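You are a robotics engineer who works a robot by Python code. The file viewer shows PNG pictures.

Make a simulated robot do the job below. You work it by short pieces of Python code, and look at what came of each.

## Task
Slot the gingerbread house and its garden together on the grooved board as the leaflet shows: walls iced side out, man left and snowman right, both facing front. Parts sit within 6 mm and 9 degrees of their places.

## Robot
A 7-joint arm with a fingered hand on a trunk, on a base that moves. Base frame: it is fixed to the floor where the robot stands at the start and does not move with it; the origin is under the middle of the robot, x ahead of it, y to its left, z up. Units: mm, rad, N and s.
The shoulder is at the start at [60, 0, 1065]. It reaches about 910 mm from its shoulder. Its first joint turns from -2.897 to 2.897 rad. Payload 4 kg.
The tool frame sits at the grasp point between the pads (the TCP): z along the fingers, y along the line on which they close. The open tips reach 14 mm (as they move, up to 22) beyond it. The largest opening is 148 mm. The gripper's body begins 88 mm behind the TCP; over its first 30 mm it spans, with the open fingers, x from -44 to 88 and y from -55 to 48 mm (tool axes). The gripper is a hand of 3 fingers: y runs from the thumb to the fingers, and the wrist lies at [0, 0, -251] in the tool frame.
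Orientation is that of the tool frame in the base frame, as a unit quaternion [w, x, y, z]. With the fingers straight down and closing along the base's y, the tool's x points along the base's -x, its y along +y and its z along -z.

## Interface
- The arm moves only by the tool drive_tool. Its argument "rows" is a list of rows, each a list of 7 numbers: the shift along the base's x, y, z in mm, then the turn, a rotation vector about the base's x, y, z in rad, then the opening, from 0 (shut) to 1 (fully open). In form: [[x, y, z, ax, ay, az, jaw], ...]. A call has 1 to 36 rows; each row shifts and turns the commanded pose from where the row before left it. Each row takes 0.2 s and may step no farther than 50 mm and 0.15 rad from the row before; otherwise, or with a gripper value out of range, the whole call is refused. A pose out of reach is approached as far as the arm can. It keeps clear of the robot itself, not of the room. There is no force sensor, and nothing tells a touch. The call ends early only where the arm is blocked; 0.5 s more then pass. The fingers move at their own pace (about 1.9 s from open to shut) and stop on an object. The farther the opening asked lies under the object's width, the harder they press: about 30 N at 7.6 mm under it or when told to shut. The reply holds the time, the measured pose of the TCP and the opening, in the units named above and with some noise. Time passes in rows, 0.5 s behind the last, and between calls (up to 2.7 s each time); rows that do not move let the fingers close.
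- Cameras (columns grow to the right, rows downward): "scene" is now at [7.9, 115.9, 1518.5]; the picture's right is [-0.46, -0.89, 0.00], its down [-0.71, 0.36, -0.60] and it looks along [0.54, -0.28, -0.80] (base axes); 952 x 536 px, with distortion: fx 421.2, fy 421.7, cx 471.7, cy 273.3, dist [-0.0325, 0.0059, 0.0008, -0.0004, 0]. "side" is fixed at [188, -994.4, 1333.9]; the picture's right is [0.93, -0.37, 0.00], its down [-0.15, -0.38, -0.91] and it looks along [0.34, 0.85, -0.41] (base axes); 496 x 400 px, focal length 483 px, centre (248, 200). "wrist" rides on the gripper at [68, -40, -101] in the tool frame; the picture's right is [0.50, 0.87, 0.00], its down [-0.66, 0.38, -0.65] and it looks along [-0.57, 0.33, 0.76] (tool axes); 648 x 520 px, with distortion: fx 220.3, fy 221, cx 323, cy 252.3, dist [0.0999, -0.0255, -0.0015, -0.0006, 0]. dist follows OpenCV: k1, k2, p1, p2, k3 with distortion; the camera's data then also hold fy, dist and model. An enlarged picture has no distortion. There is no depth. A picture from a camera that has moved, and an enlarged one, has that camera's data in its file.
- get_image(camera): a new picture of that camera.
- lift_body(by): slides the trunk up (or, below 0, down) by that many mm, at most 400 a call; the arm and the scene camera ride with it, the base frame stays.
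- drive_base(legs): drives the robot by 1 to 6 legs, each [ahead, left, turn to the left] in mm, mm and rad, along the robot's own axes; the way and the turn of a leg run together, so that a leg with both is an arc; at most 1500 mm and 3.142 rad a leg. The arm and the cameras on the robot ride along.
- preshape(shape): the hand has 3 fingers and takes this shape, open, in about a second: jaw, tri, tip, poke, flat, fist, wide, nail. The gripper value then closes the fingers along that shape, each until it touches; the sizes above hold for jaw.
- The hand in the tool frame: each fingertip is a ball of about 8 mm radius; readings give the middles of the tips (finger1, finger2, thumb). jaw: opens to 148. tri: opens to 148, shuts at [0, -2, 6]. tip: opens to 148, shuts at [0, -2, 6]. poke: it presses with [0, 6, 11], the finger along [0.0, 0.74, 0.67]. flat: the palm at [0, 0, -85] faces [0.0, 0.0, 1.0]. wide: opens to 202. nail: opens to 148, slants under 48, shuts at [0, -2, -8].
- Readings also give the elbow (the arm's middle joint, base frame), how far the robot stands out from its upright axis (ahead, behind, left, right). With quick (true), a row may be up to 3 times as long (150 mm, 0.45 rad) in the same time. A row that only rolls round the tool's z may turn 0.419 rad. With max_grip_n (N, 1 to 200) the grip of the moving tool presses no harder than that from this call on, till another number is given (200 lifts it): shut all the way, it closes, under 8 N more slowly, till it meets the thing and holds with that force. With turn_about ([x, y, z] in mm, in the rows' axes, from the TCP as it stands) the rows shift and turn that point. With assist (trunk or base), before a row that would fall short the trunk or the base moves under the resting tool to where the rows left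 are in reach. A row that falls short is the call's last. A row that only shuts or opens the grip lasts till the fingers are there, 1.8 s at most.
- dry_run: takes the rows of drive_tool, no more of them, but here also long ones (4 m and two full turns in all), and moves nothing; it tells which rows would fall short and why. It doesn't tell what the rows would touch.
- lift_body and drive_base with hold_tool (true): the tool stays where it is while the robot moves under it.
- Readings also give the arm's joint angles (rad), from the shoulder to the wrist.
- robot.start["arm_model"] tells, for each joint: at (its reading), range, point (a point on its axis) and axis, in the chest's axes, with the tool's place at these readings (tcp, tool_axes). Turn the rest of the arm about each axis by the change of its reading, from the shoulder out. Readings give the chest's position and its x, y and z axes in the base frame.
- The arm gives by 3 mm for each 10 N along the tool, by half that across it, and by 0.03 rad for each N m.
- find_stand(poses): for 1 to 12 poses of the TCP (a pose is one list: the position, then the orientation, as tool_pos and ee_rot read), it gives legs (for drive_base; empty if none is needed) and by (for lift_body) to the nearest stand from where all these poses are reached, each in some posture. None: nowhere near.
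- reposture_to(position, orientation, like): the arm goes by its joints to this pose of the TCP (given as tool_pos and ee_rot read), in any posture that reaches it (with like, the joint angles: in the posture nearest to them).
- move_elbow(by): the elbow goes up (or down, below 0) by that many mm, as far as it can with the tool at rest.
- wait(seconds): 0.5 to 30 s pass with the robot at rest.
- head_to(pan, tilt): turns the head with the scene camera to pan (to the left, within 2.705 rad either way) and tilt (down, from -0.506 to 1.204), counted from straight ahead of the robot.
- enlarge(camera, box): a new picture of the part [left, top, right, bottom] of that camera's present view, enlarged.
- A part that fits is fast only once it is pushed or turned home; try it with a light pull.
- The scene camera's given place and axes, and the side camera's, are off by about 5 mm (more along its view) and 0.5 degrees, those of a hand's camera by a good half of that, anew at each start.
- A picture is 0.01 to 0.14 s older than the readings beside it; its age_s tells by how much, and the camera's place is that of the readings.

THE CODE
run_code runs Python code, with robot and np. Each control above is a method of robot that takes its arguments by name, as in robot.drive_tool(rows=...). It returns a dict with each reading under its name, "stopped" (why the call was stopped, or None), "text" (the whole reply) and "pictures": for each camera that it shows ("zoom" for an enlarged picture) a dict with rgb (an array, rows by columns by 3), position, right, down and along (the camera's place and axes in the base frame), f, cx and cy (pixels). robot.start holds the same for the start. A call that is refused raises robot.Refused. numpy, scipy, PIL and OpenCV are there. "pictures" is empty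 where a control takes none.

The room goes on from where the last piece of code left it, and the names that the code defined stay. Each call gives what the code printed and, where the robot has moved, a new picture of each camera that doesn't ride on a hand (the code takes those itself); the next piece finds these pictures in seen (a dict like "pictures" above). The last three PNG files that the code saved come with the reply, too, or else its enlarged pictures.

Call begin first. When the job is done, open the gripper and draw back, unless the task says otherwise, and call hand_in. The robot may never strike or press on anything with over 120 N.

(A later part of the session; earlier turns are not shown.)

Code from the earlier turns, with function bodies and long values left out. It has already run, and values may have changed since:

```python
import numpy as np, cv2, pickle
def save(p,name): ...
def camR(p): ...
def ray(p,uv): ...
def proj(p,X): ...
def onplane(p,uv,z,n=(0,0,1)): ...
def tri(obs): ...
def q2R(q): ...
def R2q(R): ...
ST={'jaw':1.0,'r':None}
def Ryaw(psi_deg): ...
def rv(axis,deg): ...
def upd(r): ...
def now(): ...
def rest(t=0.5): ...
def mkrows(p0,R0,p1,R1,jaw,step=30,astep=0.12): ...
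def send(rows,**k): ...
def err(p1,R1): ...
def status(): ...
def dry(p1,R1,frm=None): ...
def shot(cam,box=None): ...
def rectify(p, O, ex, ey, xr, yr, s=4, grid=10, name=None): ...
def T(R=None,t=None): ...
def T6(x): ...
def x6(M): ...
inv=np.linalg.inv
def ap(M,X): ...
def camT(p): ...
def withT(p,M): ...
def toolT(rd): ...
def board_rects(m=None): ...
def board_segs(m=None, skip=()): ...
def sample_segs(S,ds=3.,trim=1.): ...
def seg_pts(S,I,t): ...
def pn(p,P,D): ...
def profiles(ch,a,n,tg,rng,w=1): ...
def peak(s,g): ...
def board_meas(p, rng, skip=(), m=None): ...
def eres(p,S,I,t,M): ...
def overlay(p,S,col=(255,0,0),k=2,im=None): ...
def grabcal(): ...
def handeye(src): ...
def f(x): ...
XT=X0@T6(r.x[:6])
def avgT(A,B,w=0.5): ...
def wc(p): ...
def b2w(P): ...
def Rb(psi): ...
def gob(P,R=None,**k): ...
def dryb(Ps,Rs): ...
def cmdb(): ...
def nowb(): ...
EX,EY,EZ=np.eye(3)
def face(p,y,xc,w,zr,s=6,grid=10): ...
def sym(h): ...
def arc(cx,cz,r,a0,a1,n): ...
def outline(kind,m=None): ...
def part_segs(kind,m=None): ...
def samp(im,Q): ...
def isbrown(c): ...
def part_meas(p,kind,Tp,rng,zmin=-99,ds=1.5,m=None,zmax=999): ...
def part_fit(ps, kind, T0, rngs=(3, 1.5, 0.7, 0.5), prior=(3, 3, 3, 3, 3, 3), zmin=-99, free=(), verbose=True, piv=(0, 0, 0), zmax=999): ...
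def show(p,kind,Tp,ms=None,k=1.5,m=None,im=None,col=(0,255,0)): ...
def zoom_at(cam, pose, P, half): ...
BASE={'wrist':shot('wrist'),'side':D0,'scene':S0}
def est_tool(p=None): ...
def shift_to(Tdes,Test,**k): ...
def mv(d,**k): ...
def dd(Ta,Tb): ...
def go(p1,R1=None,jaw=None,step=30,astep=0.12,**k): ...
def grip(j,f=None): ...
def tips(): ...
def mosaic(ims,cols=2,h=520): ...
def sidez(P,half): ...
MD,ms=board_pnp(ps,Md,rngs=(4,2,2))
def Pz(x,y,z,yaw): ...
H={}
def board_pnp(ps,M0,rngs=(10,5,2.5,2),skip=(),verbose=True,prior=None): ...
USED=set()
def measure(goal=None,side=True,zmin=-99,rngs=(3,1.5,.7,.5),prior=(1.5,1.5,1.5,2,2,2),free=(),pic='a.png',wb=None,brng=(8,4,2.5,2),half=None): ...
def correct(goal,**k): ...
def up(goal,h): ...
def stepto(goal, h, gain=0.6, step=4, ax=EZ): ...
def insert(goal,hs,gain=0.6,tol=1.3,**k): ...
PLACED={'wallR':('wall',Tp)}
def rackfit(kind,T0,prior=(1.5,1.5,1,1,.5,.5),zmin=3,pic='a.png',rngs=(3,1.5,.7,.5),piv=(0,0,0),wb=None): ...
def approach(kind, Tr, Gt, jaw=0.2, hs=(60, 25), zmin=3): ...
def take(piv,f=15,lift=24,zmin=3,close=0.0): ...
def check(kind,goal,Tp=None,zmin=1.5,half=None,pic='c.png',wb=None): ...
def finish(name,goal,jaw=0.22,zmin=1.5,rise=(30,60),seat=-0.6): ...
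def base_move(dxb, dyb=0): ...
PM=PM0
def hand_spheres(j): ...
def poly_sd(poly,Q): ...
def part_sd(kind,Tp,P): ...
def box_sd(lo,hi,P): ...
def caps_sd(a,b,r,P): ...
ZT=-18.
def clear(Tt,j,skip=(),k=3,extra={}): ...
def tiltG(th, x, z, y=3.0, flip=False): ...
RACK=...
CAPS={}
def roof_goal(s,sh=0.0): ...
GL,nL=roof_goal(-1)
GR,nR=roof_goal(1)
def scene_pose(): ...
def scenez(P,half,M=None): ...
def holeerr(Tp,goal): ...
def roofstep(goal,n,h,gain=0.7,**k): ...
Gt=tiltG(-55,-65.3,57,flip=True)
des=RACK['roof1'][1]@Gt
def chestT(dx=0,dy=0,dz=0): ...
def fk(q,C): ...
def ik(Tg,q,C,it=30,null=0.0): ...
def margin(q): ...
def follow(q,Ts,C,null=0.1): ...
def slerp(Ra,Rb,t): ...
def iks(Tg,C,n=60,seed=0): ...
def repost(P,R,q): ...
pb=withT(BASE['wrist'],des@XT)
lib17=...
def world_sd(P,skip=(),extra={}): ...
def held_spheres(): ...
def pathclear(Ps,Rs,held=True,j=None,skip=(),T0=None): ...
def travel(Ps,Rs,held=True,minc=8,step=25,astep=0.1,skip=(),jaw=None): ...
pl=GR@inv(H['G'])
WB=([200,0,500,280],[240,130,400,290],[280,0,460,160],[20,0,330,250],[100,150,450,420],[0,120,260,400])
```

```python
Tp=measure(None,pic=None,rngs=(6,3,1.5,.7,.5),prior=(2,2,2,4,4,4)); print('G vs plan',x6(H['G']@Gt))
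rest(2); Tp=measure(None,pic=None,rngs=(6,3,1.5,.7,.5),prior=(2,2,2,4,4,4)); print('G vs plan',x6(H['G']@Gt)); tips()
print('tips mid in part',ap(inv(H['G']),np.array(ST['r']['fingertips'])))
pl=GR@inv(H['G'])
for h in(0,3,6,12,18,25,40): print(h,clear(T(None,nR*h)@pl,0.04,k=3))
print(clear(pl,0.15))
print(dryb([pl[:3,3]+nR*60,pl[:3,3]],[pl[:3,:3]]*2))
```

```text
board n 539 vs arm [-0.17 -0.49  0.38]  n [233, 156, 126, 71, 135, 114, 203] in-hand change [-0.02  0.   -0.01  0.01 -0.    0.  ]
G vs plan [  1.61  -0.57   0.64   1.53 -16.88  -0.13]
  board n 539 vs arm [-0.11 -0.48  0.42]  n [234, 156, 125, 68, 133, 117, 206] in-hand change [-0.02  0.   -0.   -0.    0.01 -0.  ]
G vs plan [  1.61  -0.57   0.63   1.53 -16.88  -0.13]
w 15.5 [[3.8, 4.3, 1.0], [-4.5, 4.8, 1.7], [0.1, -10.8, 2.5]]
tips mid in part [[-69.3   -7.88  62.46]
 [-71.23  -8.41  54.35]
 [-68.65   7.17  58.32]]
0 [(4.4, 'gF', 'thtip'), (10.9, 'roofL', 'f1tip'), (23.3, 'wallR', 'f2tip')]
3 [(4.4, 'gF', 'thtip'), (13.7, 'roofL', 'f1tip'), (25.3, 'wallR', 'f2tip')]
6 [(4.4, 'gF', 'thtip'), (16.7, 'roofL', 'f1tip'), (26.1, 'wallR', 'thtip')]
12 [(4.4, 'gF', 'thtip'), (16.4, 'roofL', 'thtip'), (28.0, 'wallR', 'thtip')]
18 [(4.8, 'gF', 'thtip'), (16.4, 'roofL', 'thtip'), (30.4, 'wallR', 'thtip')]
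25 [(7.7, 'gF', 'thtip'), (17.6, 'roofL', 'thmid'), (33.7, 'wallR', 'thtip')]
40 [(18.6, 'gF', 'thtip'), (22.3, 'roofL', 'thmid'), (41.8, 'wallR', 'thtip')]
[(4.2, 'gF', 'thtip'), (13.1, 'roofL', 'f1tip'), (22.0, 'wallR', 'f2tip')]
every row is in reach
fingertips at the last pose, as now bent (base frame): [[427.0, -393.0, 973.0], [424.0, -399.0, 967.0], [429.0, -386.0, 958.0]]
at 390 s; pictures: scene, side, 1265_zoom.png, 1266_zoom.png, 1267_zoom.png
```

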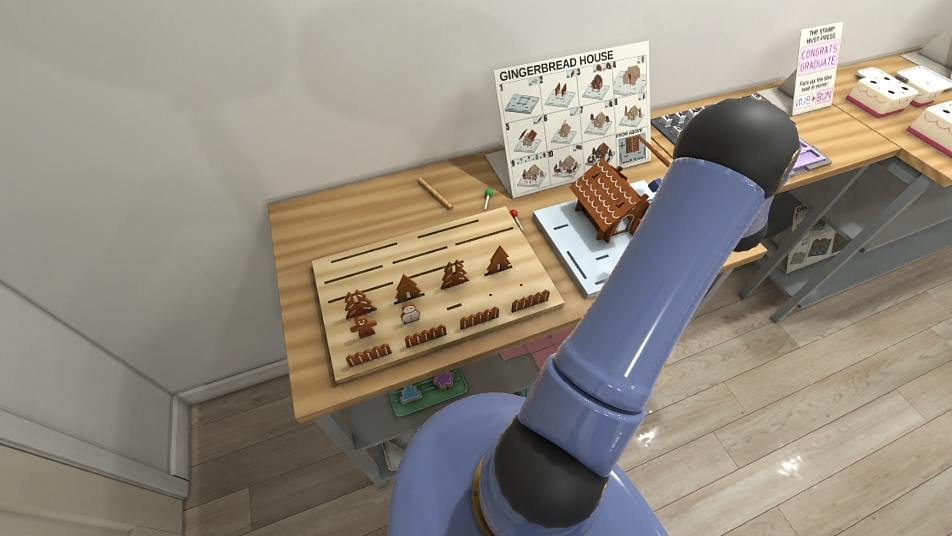

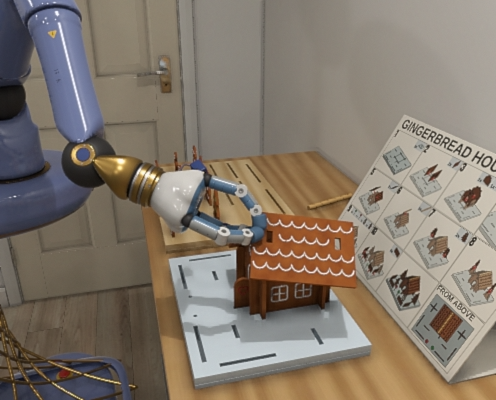

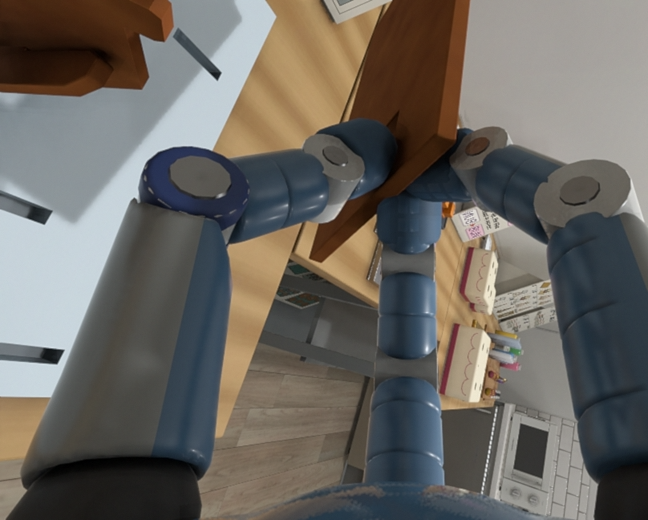

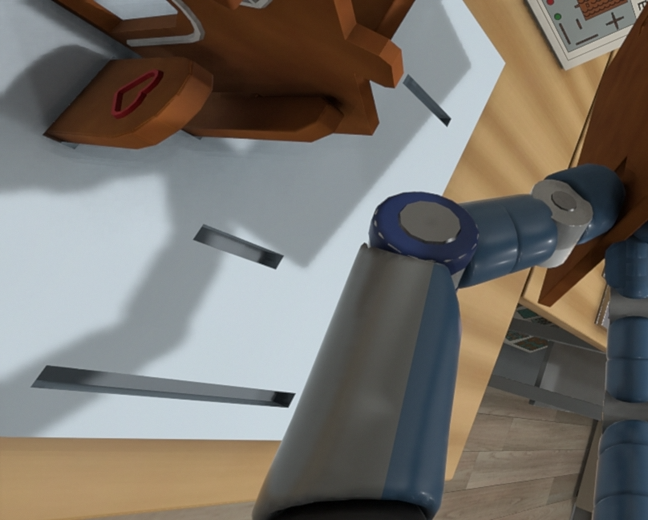

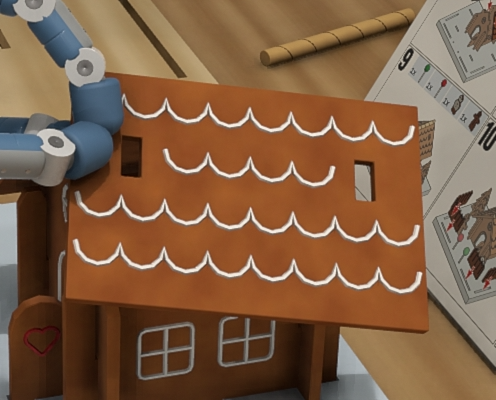

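```python
kw=dict(rngs=(5,2.5,1,.5),prior=(1.5,1.5,1.5,3,3,3))
shift_to(T(None,nR*50)@GR@inv(H['G']),H['Tt'],step=5,astep=0.025); rest(); Tp=measure(None,pic=None,**kw); print(holeerr(Tp,GR))
for h,g in ((32,1),(21,1),(16,0.8),(13.5,0.6)):
    Tp=roofstep(GR,nR,h,g,**kw)
    if abs(x6(inv(GR)@Tp)[3:]).max()>2.5: break
```

```text
board n 295 vs arm [-0.5  -0.73 -0.7 ]  n [233, 168, 125, 71, 139, 115, 198] in-hand change [-0.49  0.06 -0.68  0.08  0.51 -0.  ]
[[-2.94, -49.75, -1.92], [-2.95, -49.82, -2.8]]
  board n 132 vs arm [ 0.11 -0.97  0.07]  n [220, 157, 116, 66, 130, 108, 198] in-hand change [-0.05 -0.01 -0.58  0.1   0.23  0.04]
   h 32 holes (along ridge, -height, upslope) [[0.81, -31.84, -0.65], [0.81, -31.64, -0.87]] rot [0.16 0.13 0.11]
  board n 130 vs arm [ 0.56 -1.48  0.34]  n [207, 144, 127, 48, 115, 92, 187] in-hand change [-0.17  0.04 -0.04 -0.01  0.1  -0.  ]
   h 21 holes (along ridge, -height, upslope) [[-1.56, -21.44, -0.09], [-1.56, -21.54, -0.31]] rot [-0.49  0.13 -0.06]
  board n 172 vs arm [-0.54 -0.71  0.01]  n [171, 107, 102, 8, 97, 56, 185] in-hand change [-0.01  0.02 -0.36  0.12  0.04  0.03]
   h 16 holes (along ridge, -height, upslope) [[-0.06, -16.88, -0.13], [-0.06, -17.05, -0.31]] rot [ 0.19  0.11 -0.1 ]
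  board n 210 vs arm [-0.8  -0.26  1.79]  n [155, 105, 83, 6, 96, 56, 157] in-hand change [-0.45  0.04  0.55 -0.2   0.15 -0.11]
   h 13.5 holes (along ridge, -height, upslope) [[0.4, -12.94, 0.77], [0.39, -13.32, -0.08]] rot [ 0.21  0.49 -0.22]
at 398 s; pictures: scene, side, a.png
```

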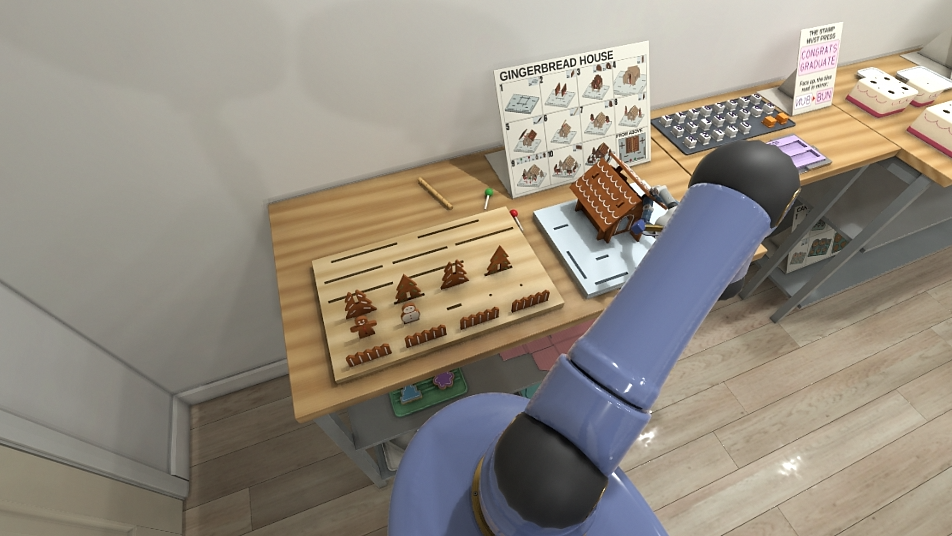

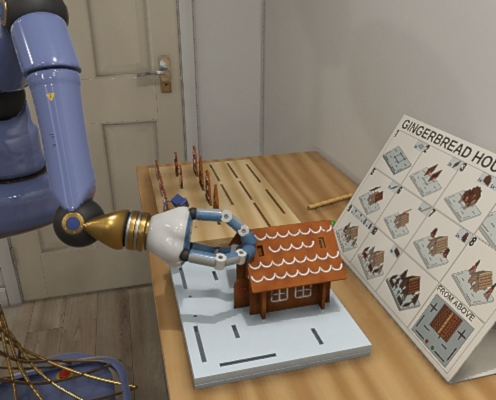

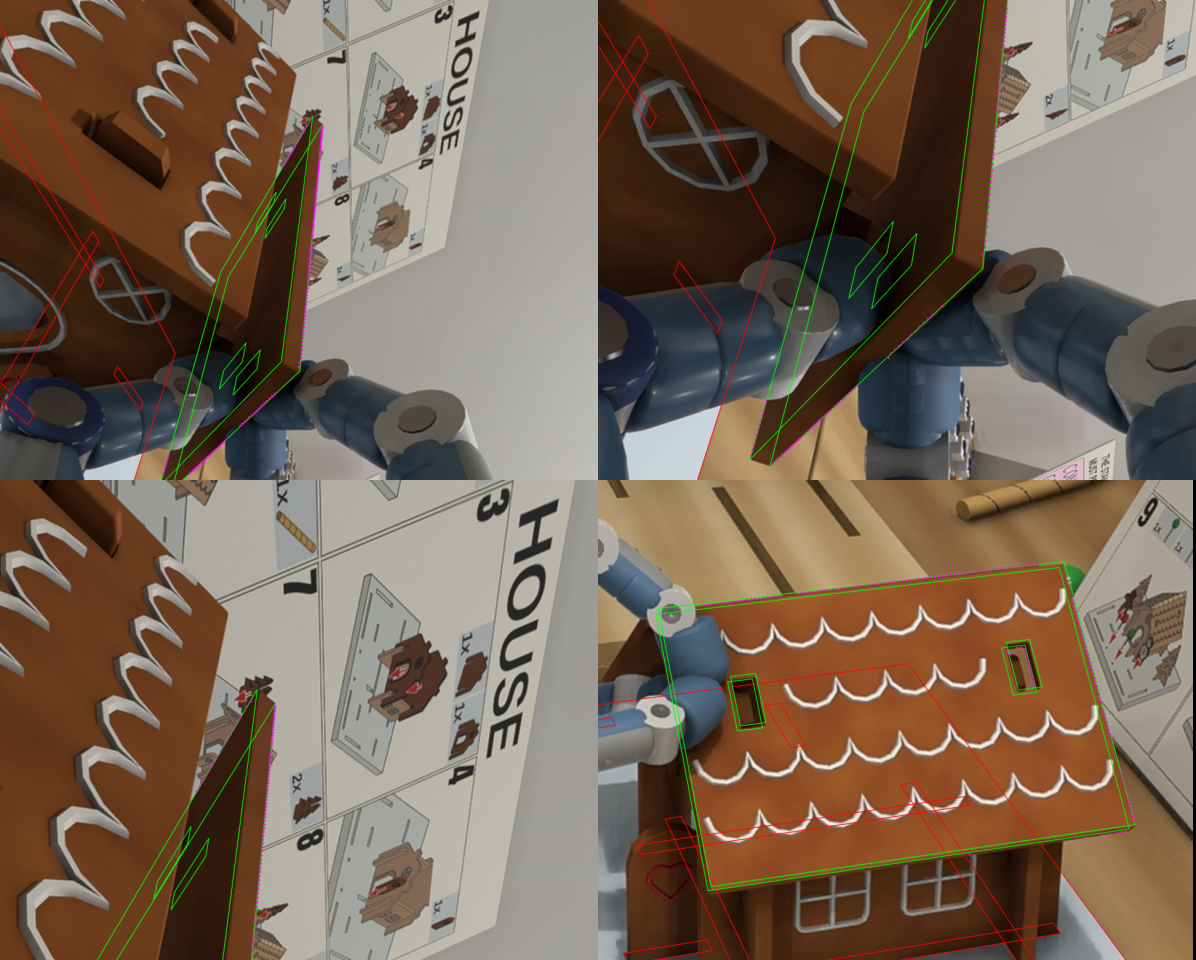

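```python
def holes_pic(Tp,name='b.png',ov=True):
    ims=[]
    for x in(-50,50):
        p=sidez(ap(Tp,[x,0,50]),24)
        im=cv2.resize(p['rgb'],None,fx=1.3,fy=1.3,interpolation=cv2.INTER_CUBIC); ims.append(im.copy())
        if ov:
            im=show(p,'roof',Tp,k=1.3,im=im); im=show(p,'gable',PLACED['gF' if x<0 else 'gB'][1],k=1.3,im=im,col=(0,200,255)); ims.append(im)
    save(mosaic(ims,h=450),name)
holes_pic(Tp)
```

```text
at 398 s; pictures: b.png
```

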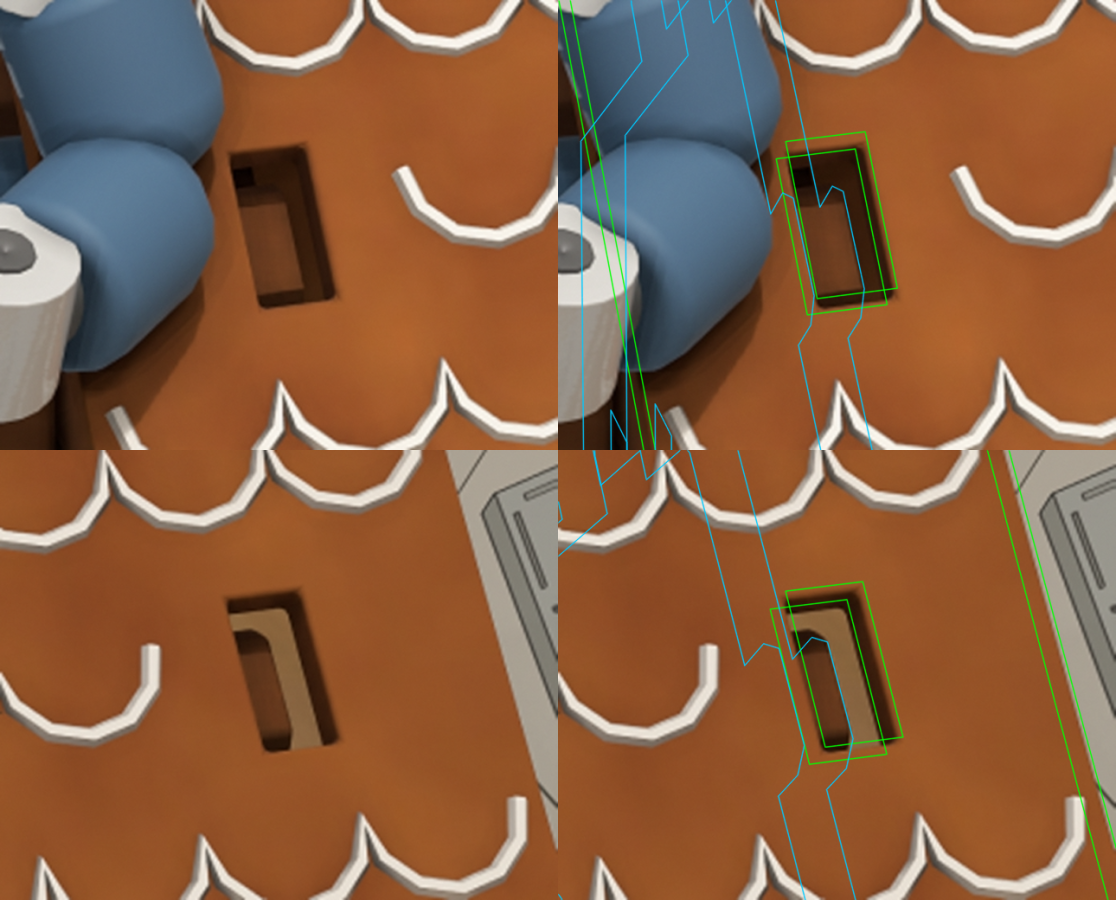

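```python
s=open('lib9.py').read().replace("rngs=brng,skip=USED,verbose=False)","rngs=brng,skip=USED,verbose=False,prior=ST.get('bprior'))"); open('lib9.py','w').write(s); _WB=WB; exec(s); WB=_WB
ST['bprior']=(0.25,0.25,0.25,0.05,0.05,0.05)
Tp=measure(None,pic=None,**kw); print(holeerr(Tp,GR))
GR2=T(None,GR[:3,2]*0.3)@GR
for h in (12.3,9.3):
    Tp=roofstep(GR2,nR,h,0.8,pic=None,**kw)
holes_pic(Tp)
```

```text
board n 207 vs arm [-0.47 -0.72 -0.41]  n [158, 105, 85, 7, 94, 54, 102] in-hand change [ 0.2  -0.06  0.14 -0.08 -0.09  0.02]
[[0.38, -12.11, -0.39], [0.38, -12.37, -0.81]]
  board n 206 vs arm [-0.26 -0.69 -0.21]  n [153, 103, 84, 7, 92, 56, 184] in-hand change [ 0.01 -0.02  0.14 -0.07  0.02  0.02]
   h 12.3 holes (along ridge, -height, upslope) [[0.91, -11.54, 0.58], [0.91, -11.07, 0.65]] rot [-0.35 -0.04  0.27]
  board n 237 vs arm [-0.19 -0.59 -0.47]  n [153, 109, 81, 10, 97, 58, 151] in-hand change [-0.04  0.1   0.07  0.   -0.05  0.06]
   h 9.3 holes (along ridge, -height, upslope) [[-0.66, -9.33, 1.07], [-0.66, -8.88, 1.25]] rot [ 0.24 -0.1   0.25]
at 400 s; pictures: scene, side, b.png
```

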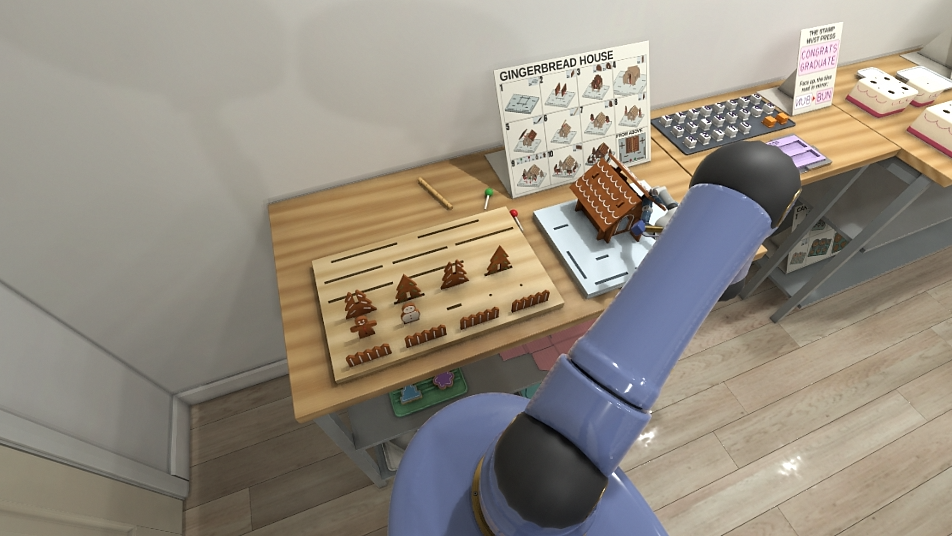

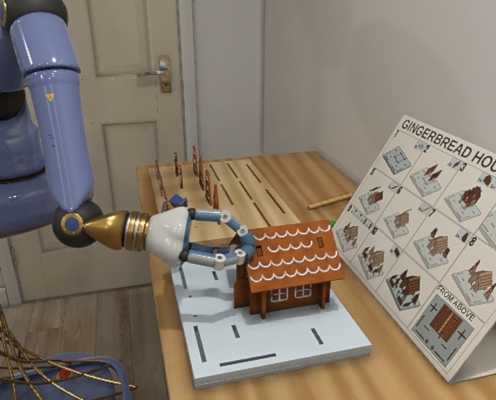

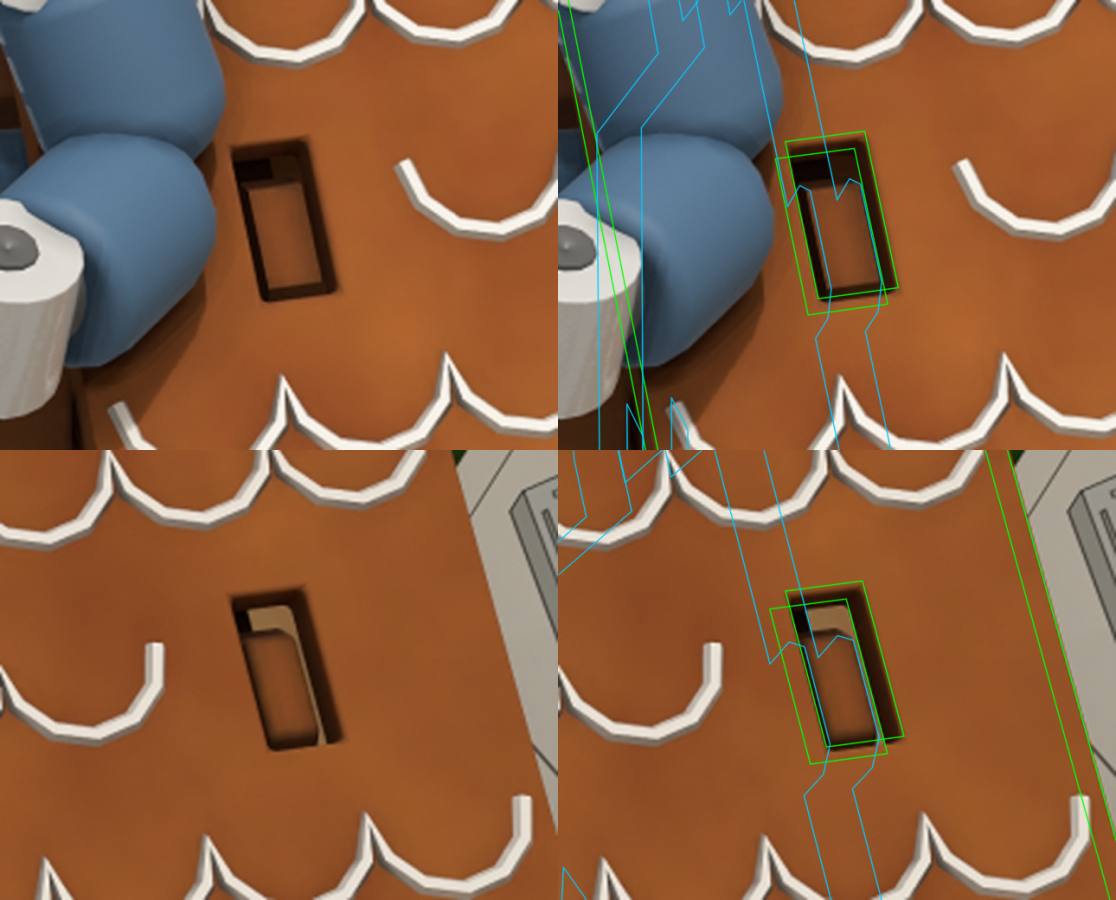

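```python
for h in (5.5,2.5,0.7):
    Tp=roofstep(GR,nR,h,0.6,pic=None,**kw)
    he=np.array(holeerr(Tp,GR))
    if (-he[:,1]-h).max()>1.6: print('lag'); break
holes_pic(Tp,ov=False); print(clear(H['Tt'],0.18))
```

```text
board n 247 vs arm [-0.35 -0.35 -0.25]  n [142, 105, 64, 10, 98, 58, 89] in-hand change [-1.4   1.19  2.82 -0.41 -0.49  0.38]
   h 5.5 holes (along ridge, -height, upslope) [[-2.18, -6.02, 1.97], [-2.19, -5.97, 2.94]] rot [-0.42 -0.55  0.03]
  board n 255 vs arm [-0.49 -0.17 -0.37]  n [137, 105, 59, 10, 97, 58, 66] in-hand change [ 0.47  0.23  1.55 -0.11 -0.86  0.1 ]
   h 2.5 holes (along ridge, -height, upslope) [[-1.8, -2.64, 2.68], [-1.82, -1.73, 4.65]] rot [-0.25 -1.13  0.52]
  board n 255 vs arm [-0.6  -0.   -0.64]  n [137, 100, 57, 13, 95, 60, 42] in-hand change [ 0.35  0.84  4.1  -0.51 -1.83  0.37]
   h 0.7 holes (along ridge, -height, upslope) [[-1.63, 0.19, 2.68], [-1.71, 0.75, 6.62]] rot [-0.85 -2.26  0.3 ]
[(2.1, 'gF', 'thtip'), (16.7, 'roofL', 'f1tip'), (21.0, 'wallR', 'f2tip')]
at 404 s; pictures: scene, side, b.png
```

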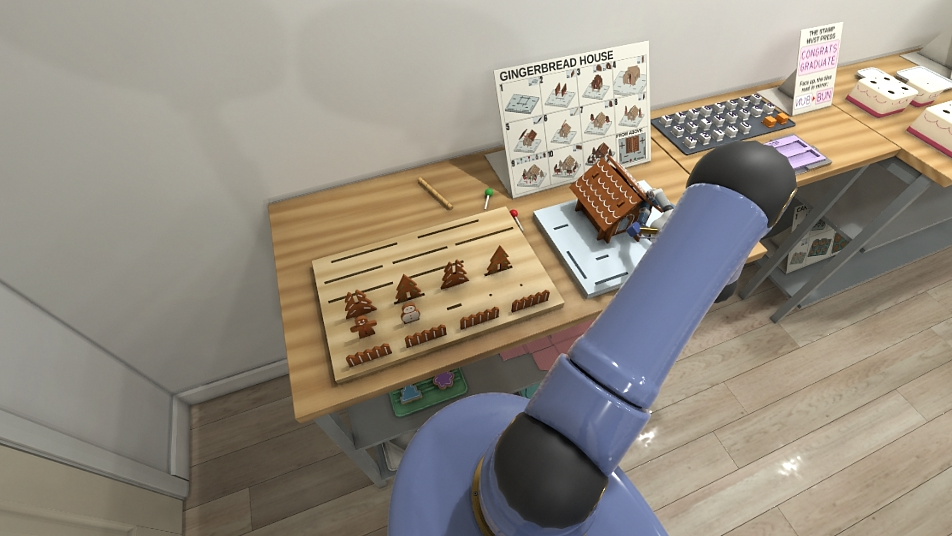

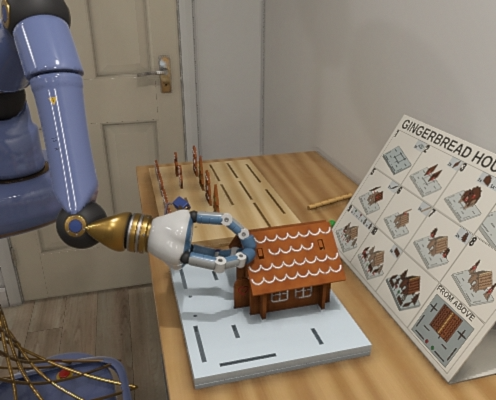

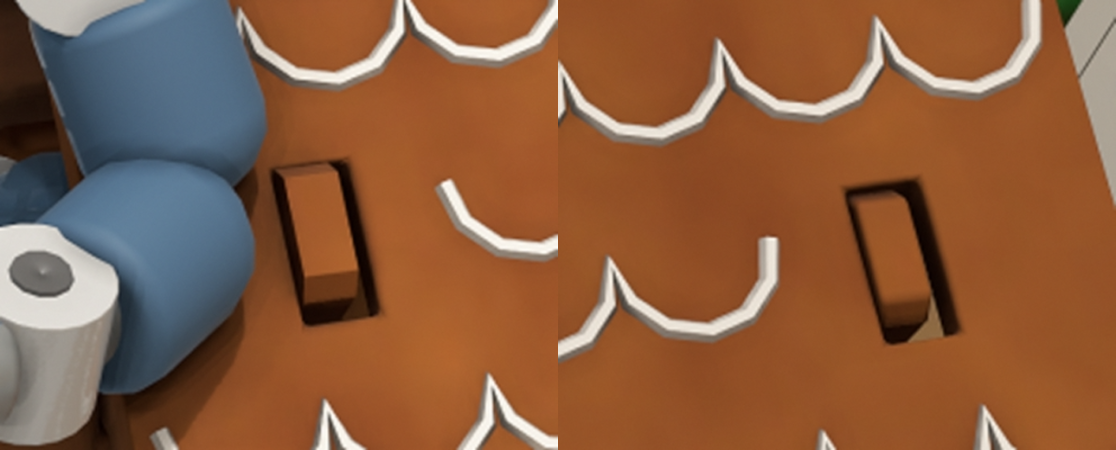

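```python
ps=[shot('side',b) for b in ([155,225,385,400],[180,315,280,395],[275,290,375,370])]
M,ms=board_pnp(ps,MD,rngs=(4,2,2),skip=USED)
print(dd(H['Tt'],cmdb()))
sc=scenez([10,45,110],70); w=shot('wrist',[220,60,420,300]); sd=sidez([30,45,100],70)
save(mosaic([sc,sd,w,sidez([40,100,90],35)],h=520),'a.png')
```

```text
pnp n 803 med px 0.08 corr [-0.03 -0.1  -0.07  0.01  0.   -0.01] sd [0.28 0.37 0.12 0.03 0.02 0.01]
[ 1.25 -2.02  0.47 -0.19 -0.01 -0.05]
  scene n 827 [ 3.47  0.83  1.8  -0.29 -0.15  0.37]
at 404 s; pictures: a.png
```

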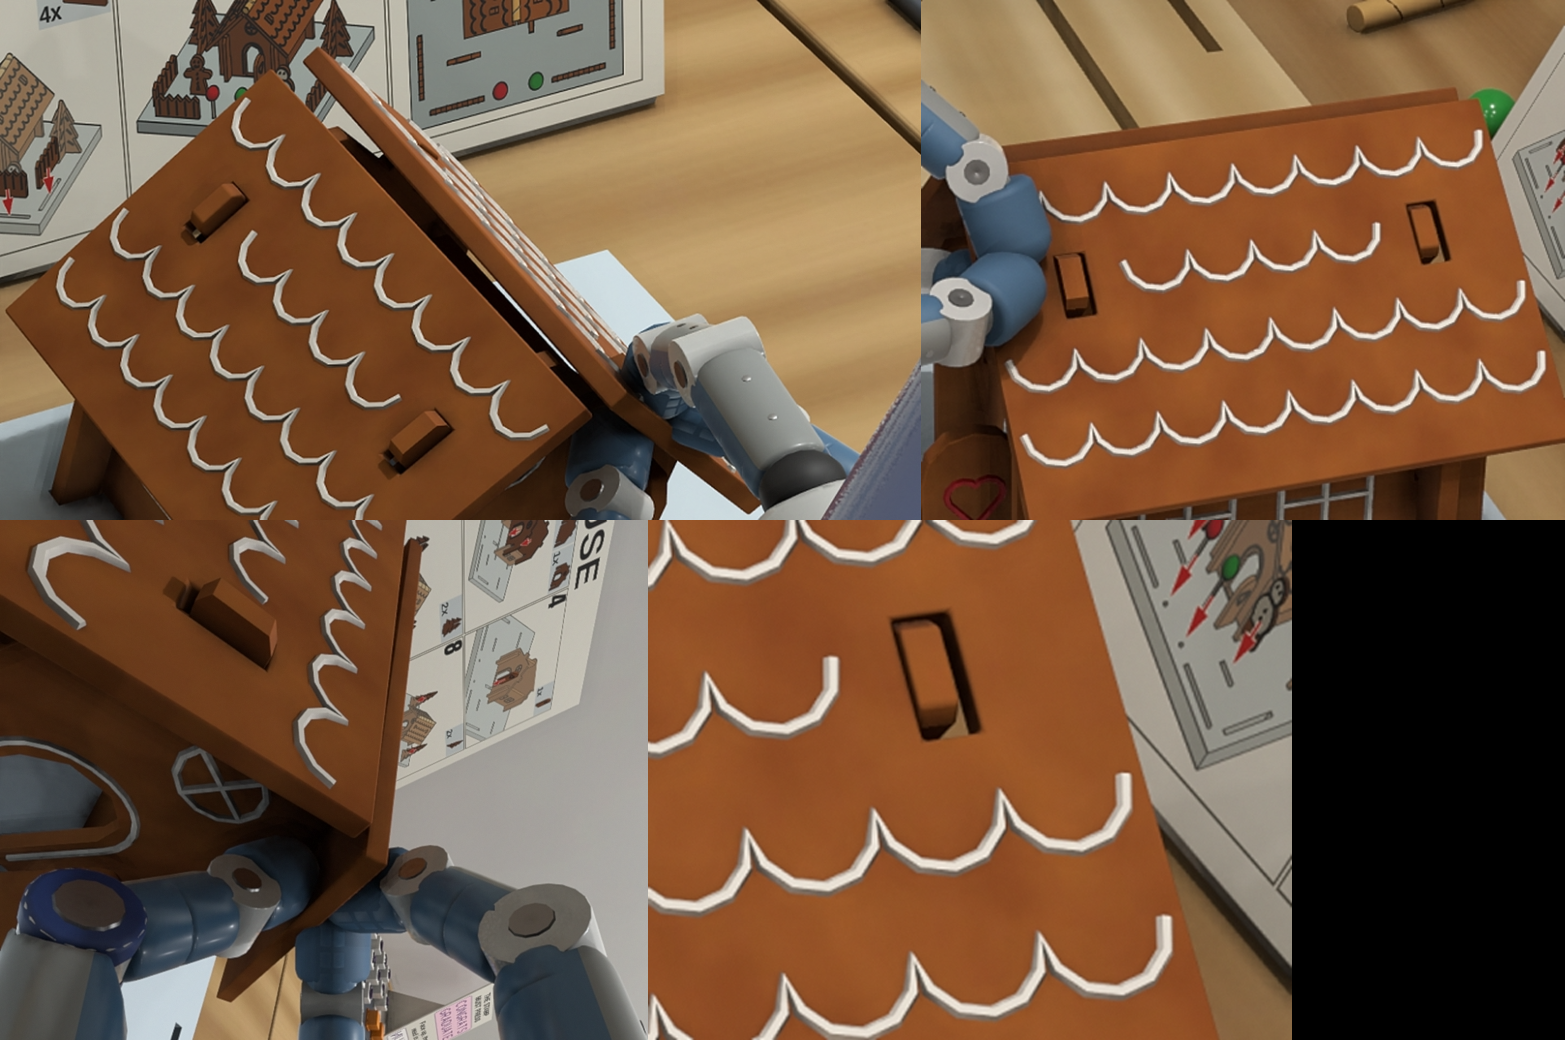

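```python
lib18=r'''
if '_pm0' not in globals(): _pm0=part_meas
def other_mask(p,skip=()):
    key=('mask',tuple(skip),len(PLACED),len(RACK),tuple(np.round(p['position'],2)))
    if p.get('mkey')==key: return p['mask']
    Hh,W=p['rgb'].shape[:2]; m=np.zeros((Hh,W),np.uint8)
    for n,(kind,Tp) in PLACED.items():
        if n in skip or kind not in PM: continue
        o=outline(kind)[0]; o=np.c_[o[:,0],np.maximum(o[:,1],0) if kind!='roof' else o[:,1]]
        F=[ap(Tp,np.c_[o[:,0],np.full(len(o),s*3.),o[:,1]]) for s in(-1,1)]
        if min(((f-p['position'])@camR(p)[:,2]).min() for f in F)<8: continue
        uv=[np.clip(proj(p,f),-2e4,2e4) for f in F]
        for u in uv: cv2.fillPoly(m,[u.astype(np.int32)],1)
        for i in range(len(o)): cv2.fillPoly(m,[np.array([uv[0][i-1],uv[0][i],uv[1][i],uv[1][i-1]]).astype(np.int32)],1)
    p['mask']=cv2.distanceTransform(1-m,cv2.DIST_L2,3); p['mkey']=key
    return p['mask']
def part_meas(p,kind,Tp,rng,zmin=-99,ds=1.5,m=None,zmax=999):
    I,t,M=_pm0(p,kind,Tp,rng,zmin,ds,m,zmax)
    if len(I) and ST.get('mask') is not None:
        d=other_mask(p,ST['mask']); sc=p['f']/max(30,(ap(Tp,[0,0,30])-p['position'])@camR(p)[:,2])
        q=np.clip(M.astype(int),0,[d.shape[1]-1,d.shape[0]-1]); ok=d[q[:,1],q[:,0]]>1.5*sc
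        return I[ok],t[ok],M[ok]
    return I,t,M
'''
open('lib18.py','w').write(lib18); exec(lib18)
ST['mask']=('roofL',)
sc=scenez([0,45,100],90); sd=sidez([30,45,95],80)
TL,m,ms=part_fit([sc],'roof',T(None,-GL[:3,2]*1.2)@GL,prior=(1,.3,1,.3,.3,.3),zmax=80); print('left',holeerr(TL,GL)); PLACED['roofL']=('roof',TL)
ST['mask']=()
ws=[wc(shot('wrist',b)) for b in WB[:3]]
T0=T(None,nR*3-GR[:3,2]*1.5+EY)@GR
Tp,m,ms=part_fit([sc,sd]+ws,'roof',T0,rngs=(3,1.5,.7,.5),piv=(0,0,50)); print('right',holeerr(Tp,GR),x6(inv(GR)@Tp)[3:])
save(mosaic([show(p,'roof',Tp,a) for p,a in zip([sc,sd]+ws[:2],ms)],h=480),'a.png')
```

```text
scene n 824 [ 3.29  1.11  1.79 -0.28 -0.14  0.36]
roof n [81] med 0.02 pose [-68.38  45.9   64.41 -37.64  37.07 -83.98] d [-0.9  -0.07 -0.64  0.15 -0.43  0.1 ] sd [0.35 0.29 0.17 0.22 0.17 0.29] {}
left [[-1.28, -0.29, -2.22], [-1.28, -0.11, -1.46]]
roof n [39, 73, 139, 100, 63] med 0.06 pose [ 70.54  47.08  67.21 -36.85 -38.1   83.98] d [ 0.54 -0.59 -0.08  0.   -0.62 -0.53] sd [0.05 0.04 0.07 0.05 0.06 0.04] {}
right [[1.54, -3.13, -2.12], [1.53, -4.05, -1.04]] [ 0.   -0.62 -0.53]
at 404 s; pictures: a.png
```

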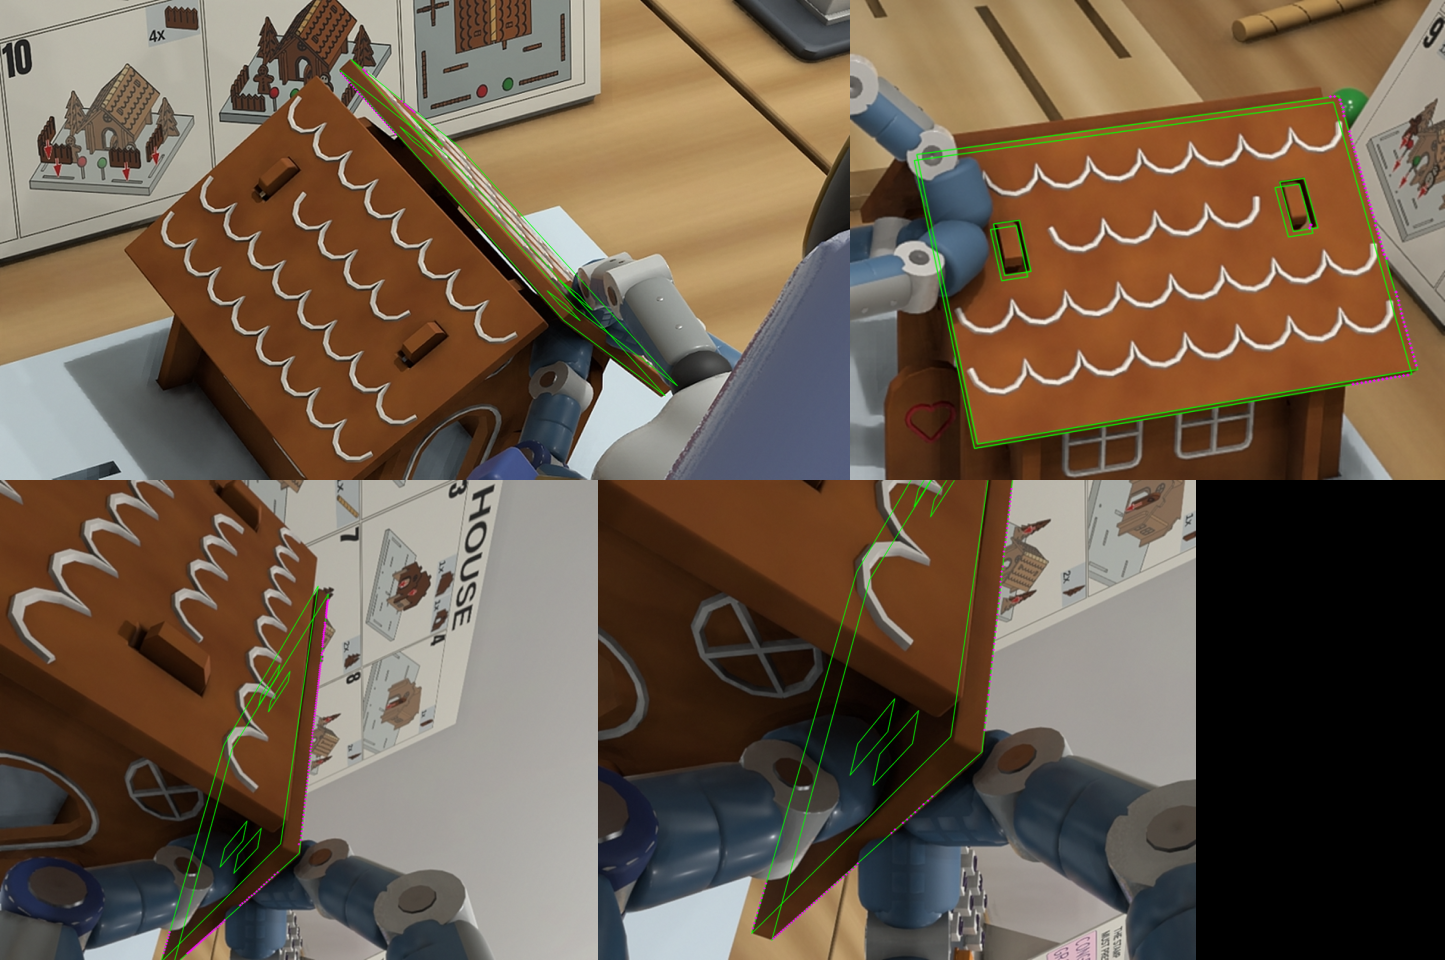

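```python
def roof3(T0):
    sc=scenez([0,45,100],90); sd=sidez([30,45,95],80); ws=[wc(shot('wrist',b)) for b in WB[:3]]
    Tp,m,ms=part_fit([sc,sd]+ws,'roof',T0,rngs=(2.5,1.5,.7,.5),piv=(0,0,50),verbose=False); print('right',holeerr(Tp,GR),x6(inv(GR)@Tp)[3:])
    save(mosaic([sc,sd],h=480),'a.png'); return Tp
C0=cmdb(); gob(C0[:3,3]+GR[:3,:3]@np.array([-1.4,0.3,1.5]),rv(GR[:3,2],0.4)@C0[:3,:3]); rest()
Tp=roof3(T(None,nR*3)@GR)
h=-np.array(holeerr(Tp,GR))[0,1]; mv(-nR*min(3,max(0,h-0.3)),step=1.5); rest()
Tp=roof3(T(None,nR*1)@GR)
```

```text
scene n 831 [ 3.5   1.21  1.81 -0.27 -0.15  0.37]
right [[0.65, -1.82, -1.36], [0.65, -1.88, -1.1]] [ 0.26 -0.15 -0.04]
  scene n 826 [ 3.43  0.83  1.66 -0.29 -0.14  0.37]
right [[0.35, -0.49, -0.23], [0.35, -0.99, -0.4]] [-0.28  0.1  -0.29]
at 406 s; pictures: scene, side, a.png
```

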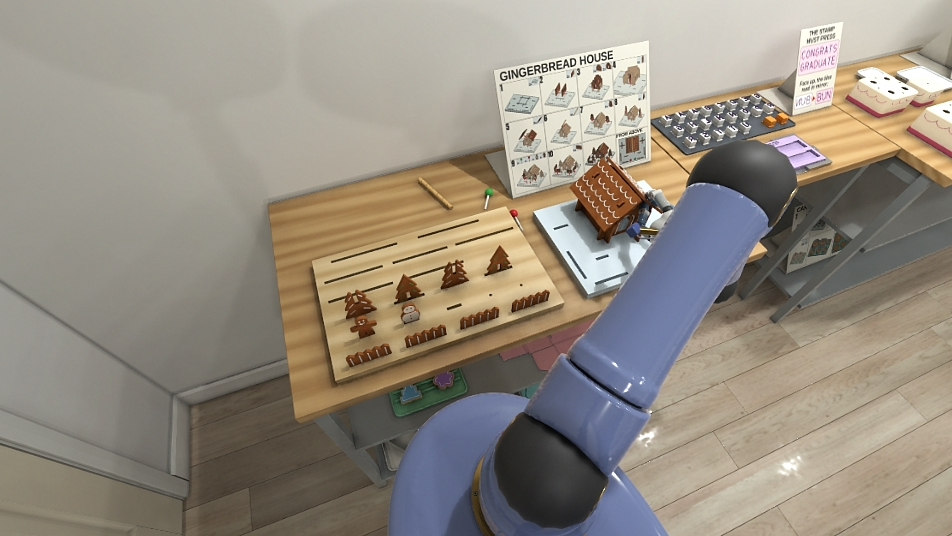

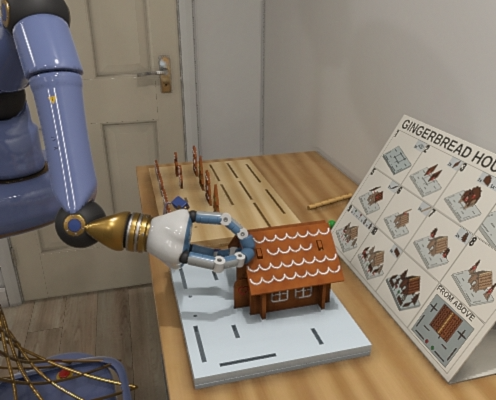

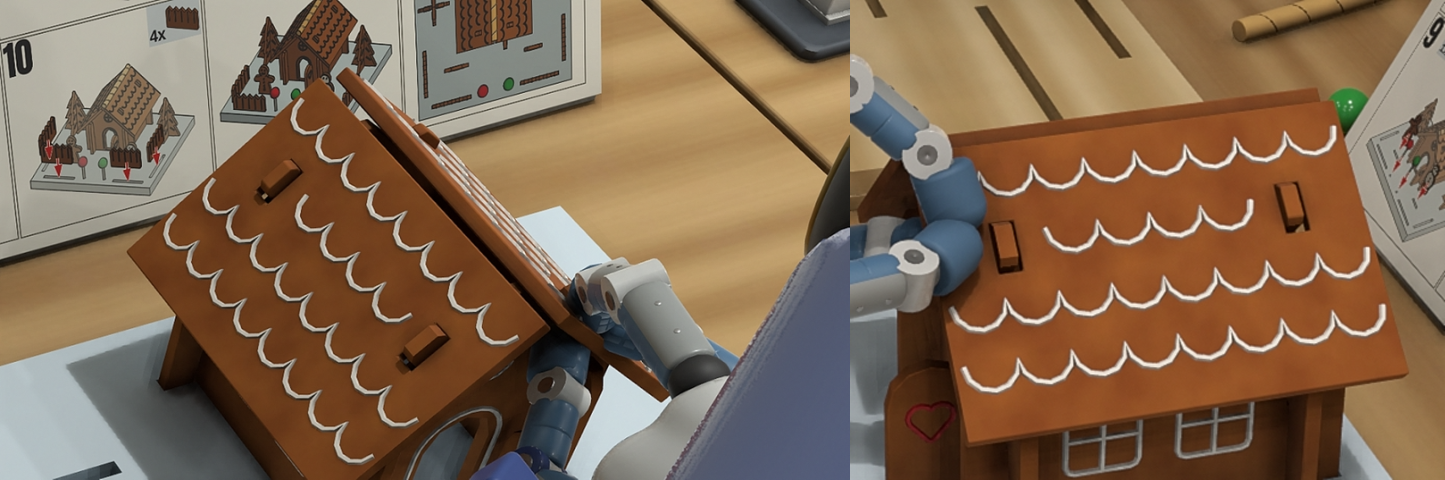

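```python
grip(0.19); rest(); tips()
Tt=est_tool(); print([clear(T(None,[0,-d,0])@Tt,0.19,k=2,extra={'rr':('roof',Tp)}) for d in(0,10,25)])
mv([0,-36,0],step=5); mv([0,-10,70],step=20); rest()
Tp=roof3(GR); PLACED['roofR']=('roof',Tp); status()
```

```text
w 28.3 [[19.3, 11.5, 6.2], [-19.5, 11.8, 5.2], [0.5, -21.4, 6.6]]
[[(2.7, 'gF', 'thtip'), (3.7, 'rr', 'f2tip')], [(4.1, 'rr', 'f1tip'), (12.7, 'gF', 'thtip')], [(7.2, 'rr', 'f1tip'), (18.9, 'roofL', 'f1tip')]]
  scene n 933 [ 3.31  0.4   1.55 -0.31 -0.14  0.38]
right [[1.02, -0.23, -2.32], [1.0, 0.76, -0.78]] [ 1.72 -0.88  0.58]
pos [379.9, -386.8, 1034.6] q [0.37, 0.749, 0.182, 0.518] w 28.4 tips [[19.3, 11.5, 6.2], [-19.5, 11.8, 5.2], [0.5, -21.4, 6.6]] 
  J [1.23, 0.757, -0.194, 1.927, -1.093, -1.258, 1.192] elbow [156.6, -112.5, 1352.4] chest [18.3, 132.4, 1132.5] base [16.9, 133.0, -0.009] t 411.6
at 412 s; pictures: scene, side, a.png
```

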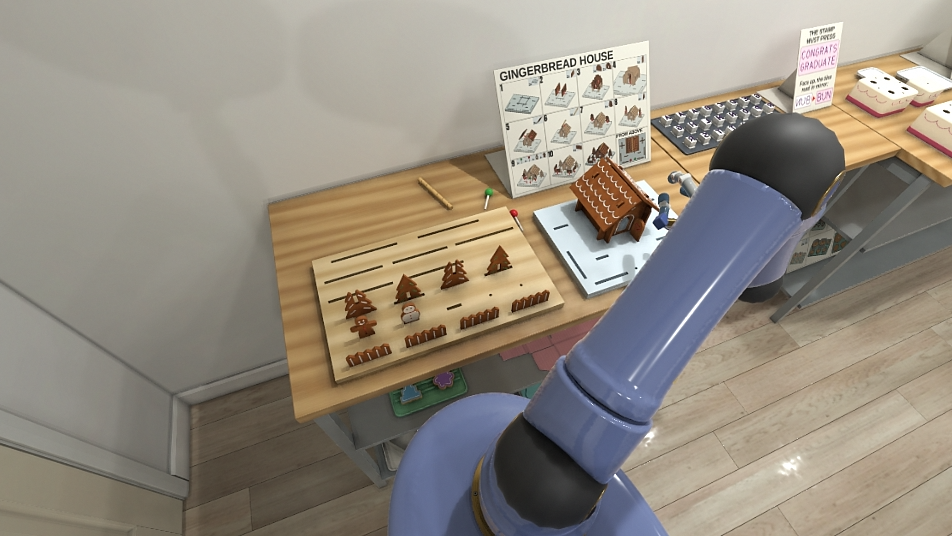

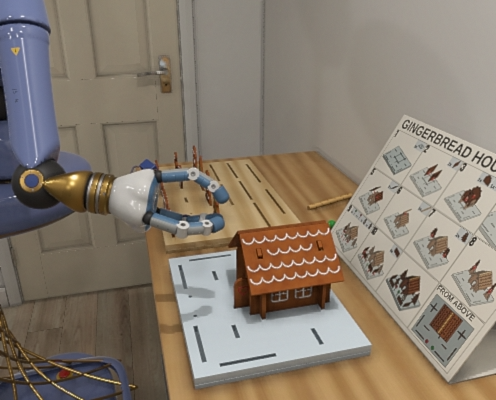

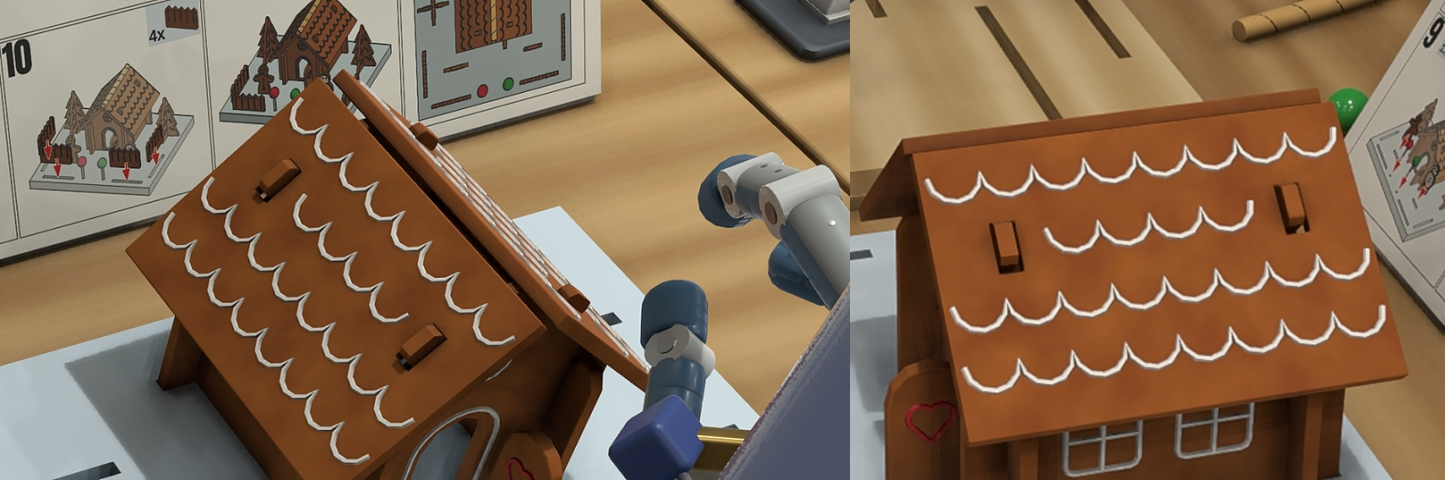

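```python
PLACED['roofR']=('roof',T(None,-GR[:3,2]*1.2+EY*0.5)@GR); PLACED['roofL']=('roof',T(None,-GL[:3,2]*1.3+EY*0.5)@GL)
MS=scene_pose()
s1=scenez([-330,270,-12],70,MS); s2=sidez([-330,270,-12],70); s3=scenez([-215,180,-10],60,MS)
save(s1,'a.png'); save(cv2.resize(s2['rgb'],None,fx=2,fy=2,interpolation=cv2.INTER_CUBIC),'b.png'); save(s3,'c.png')
```

```text
scene n 933 [ 3.31  0.39  1.55 -0.31 -0.14  0.38]
at 412 s; pictures: a.png, b.png, c.png
```

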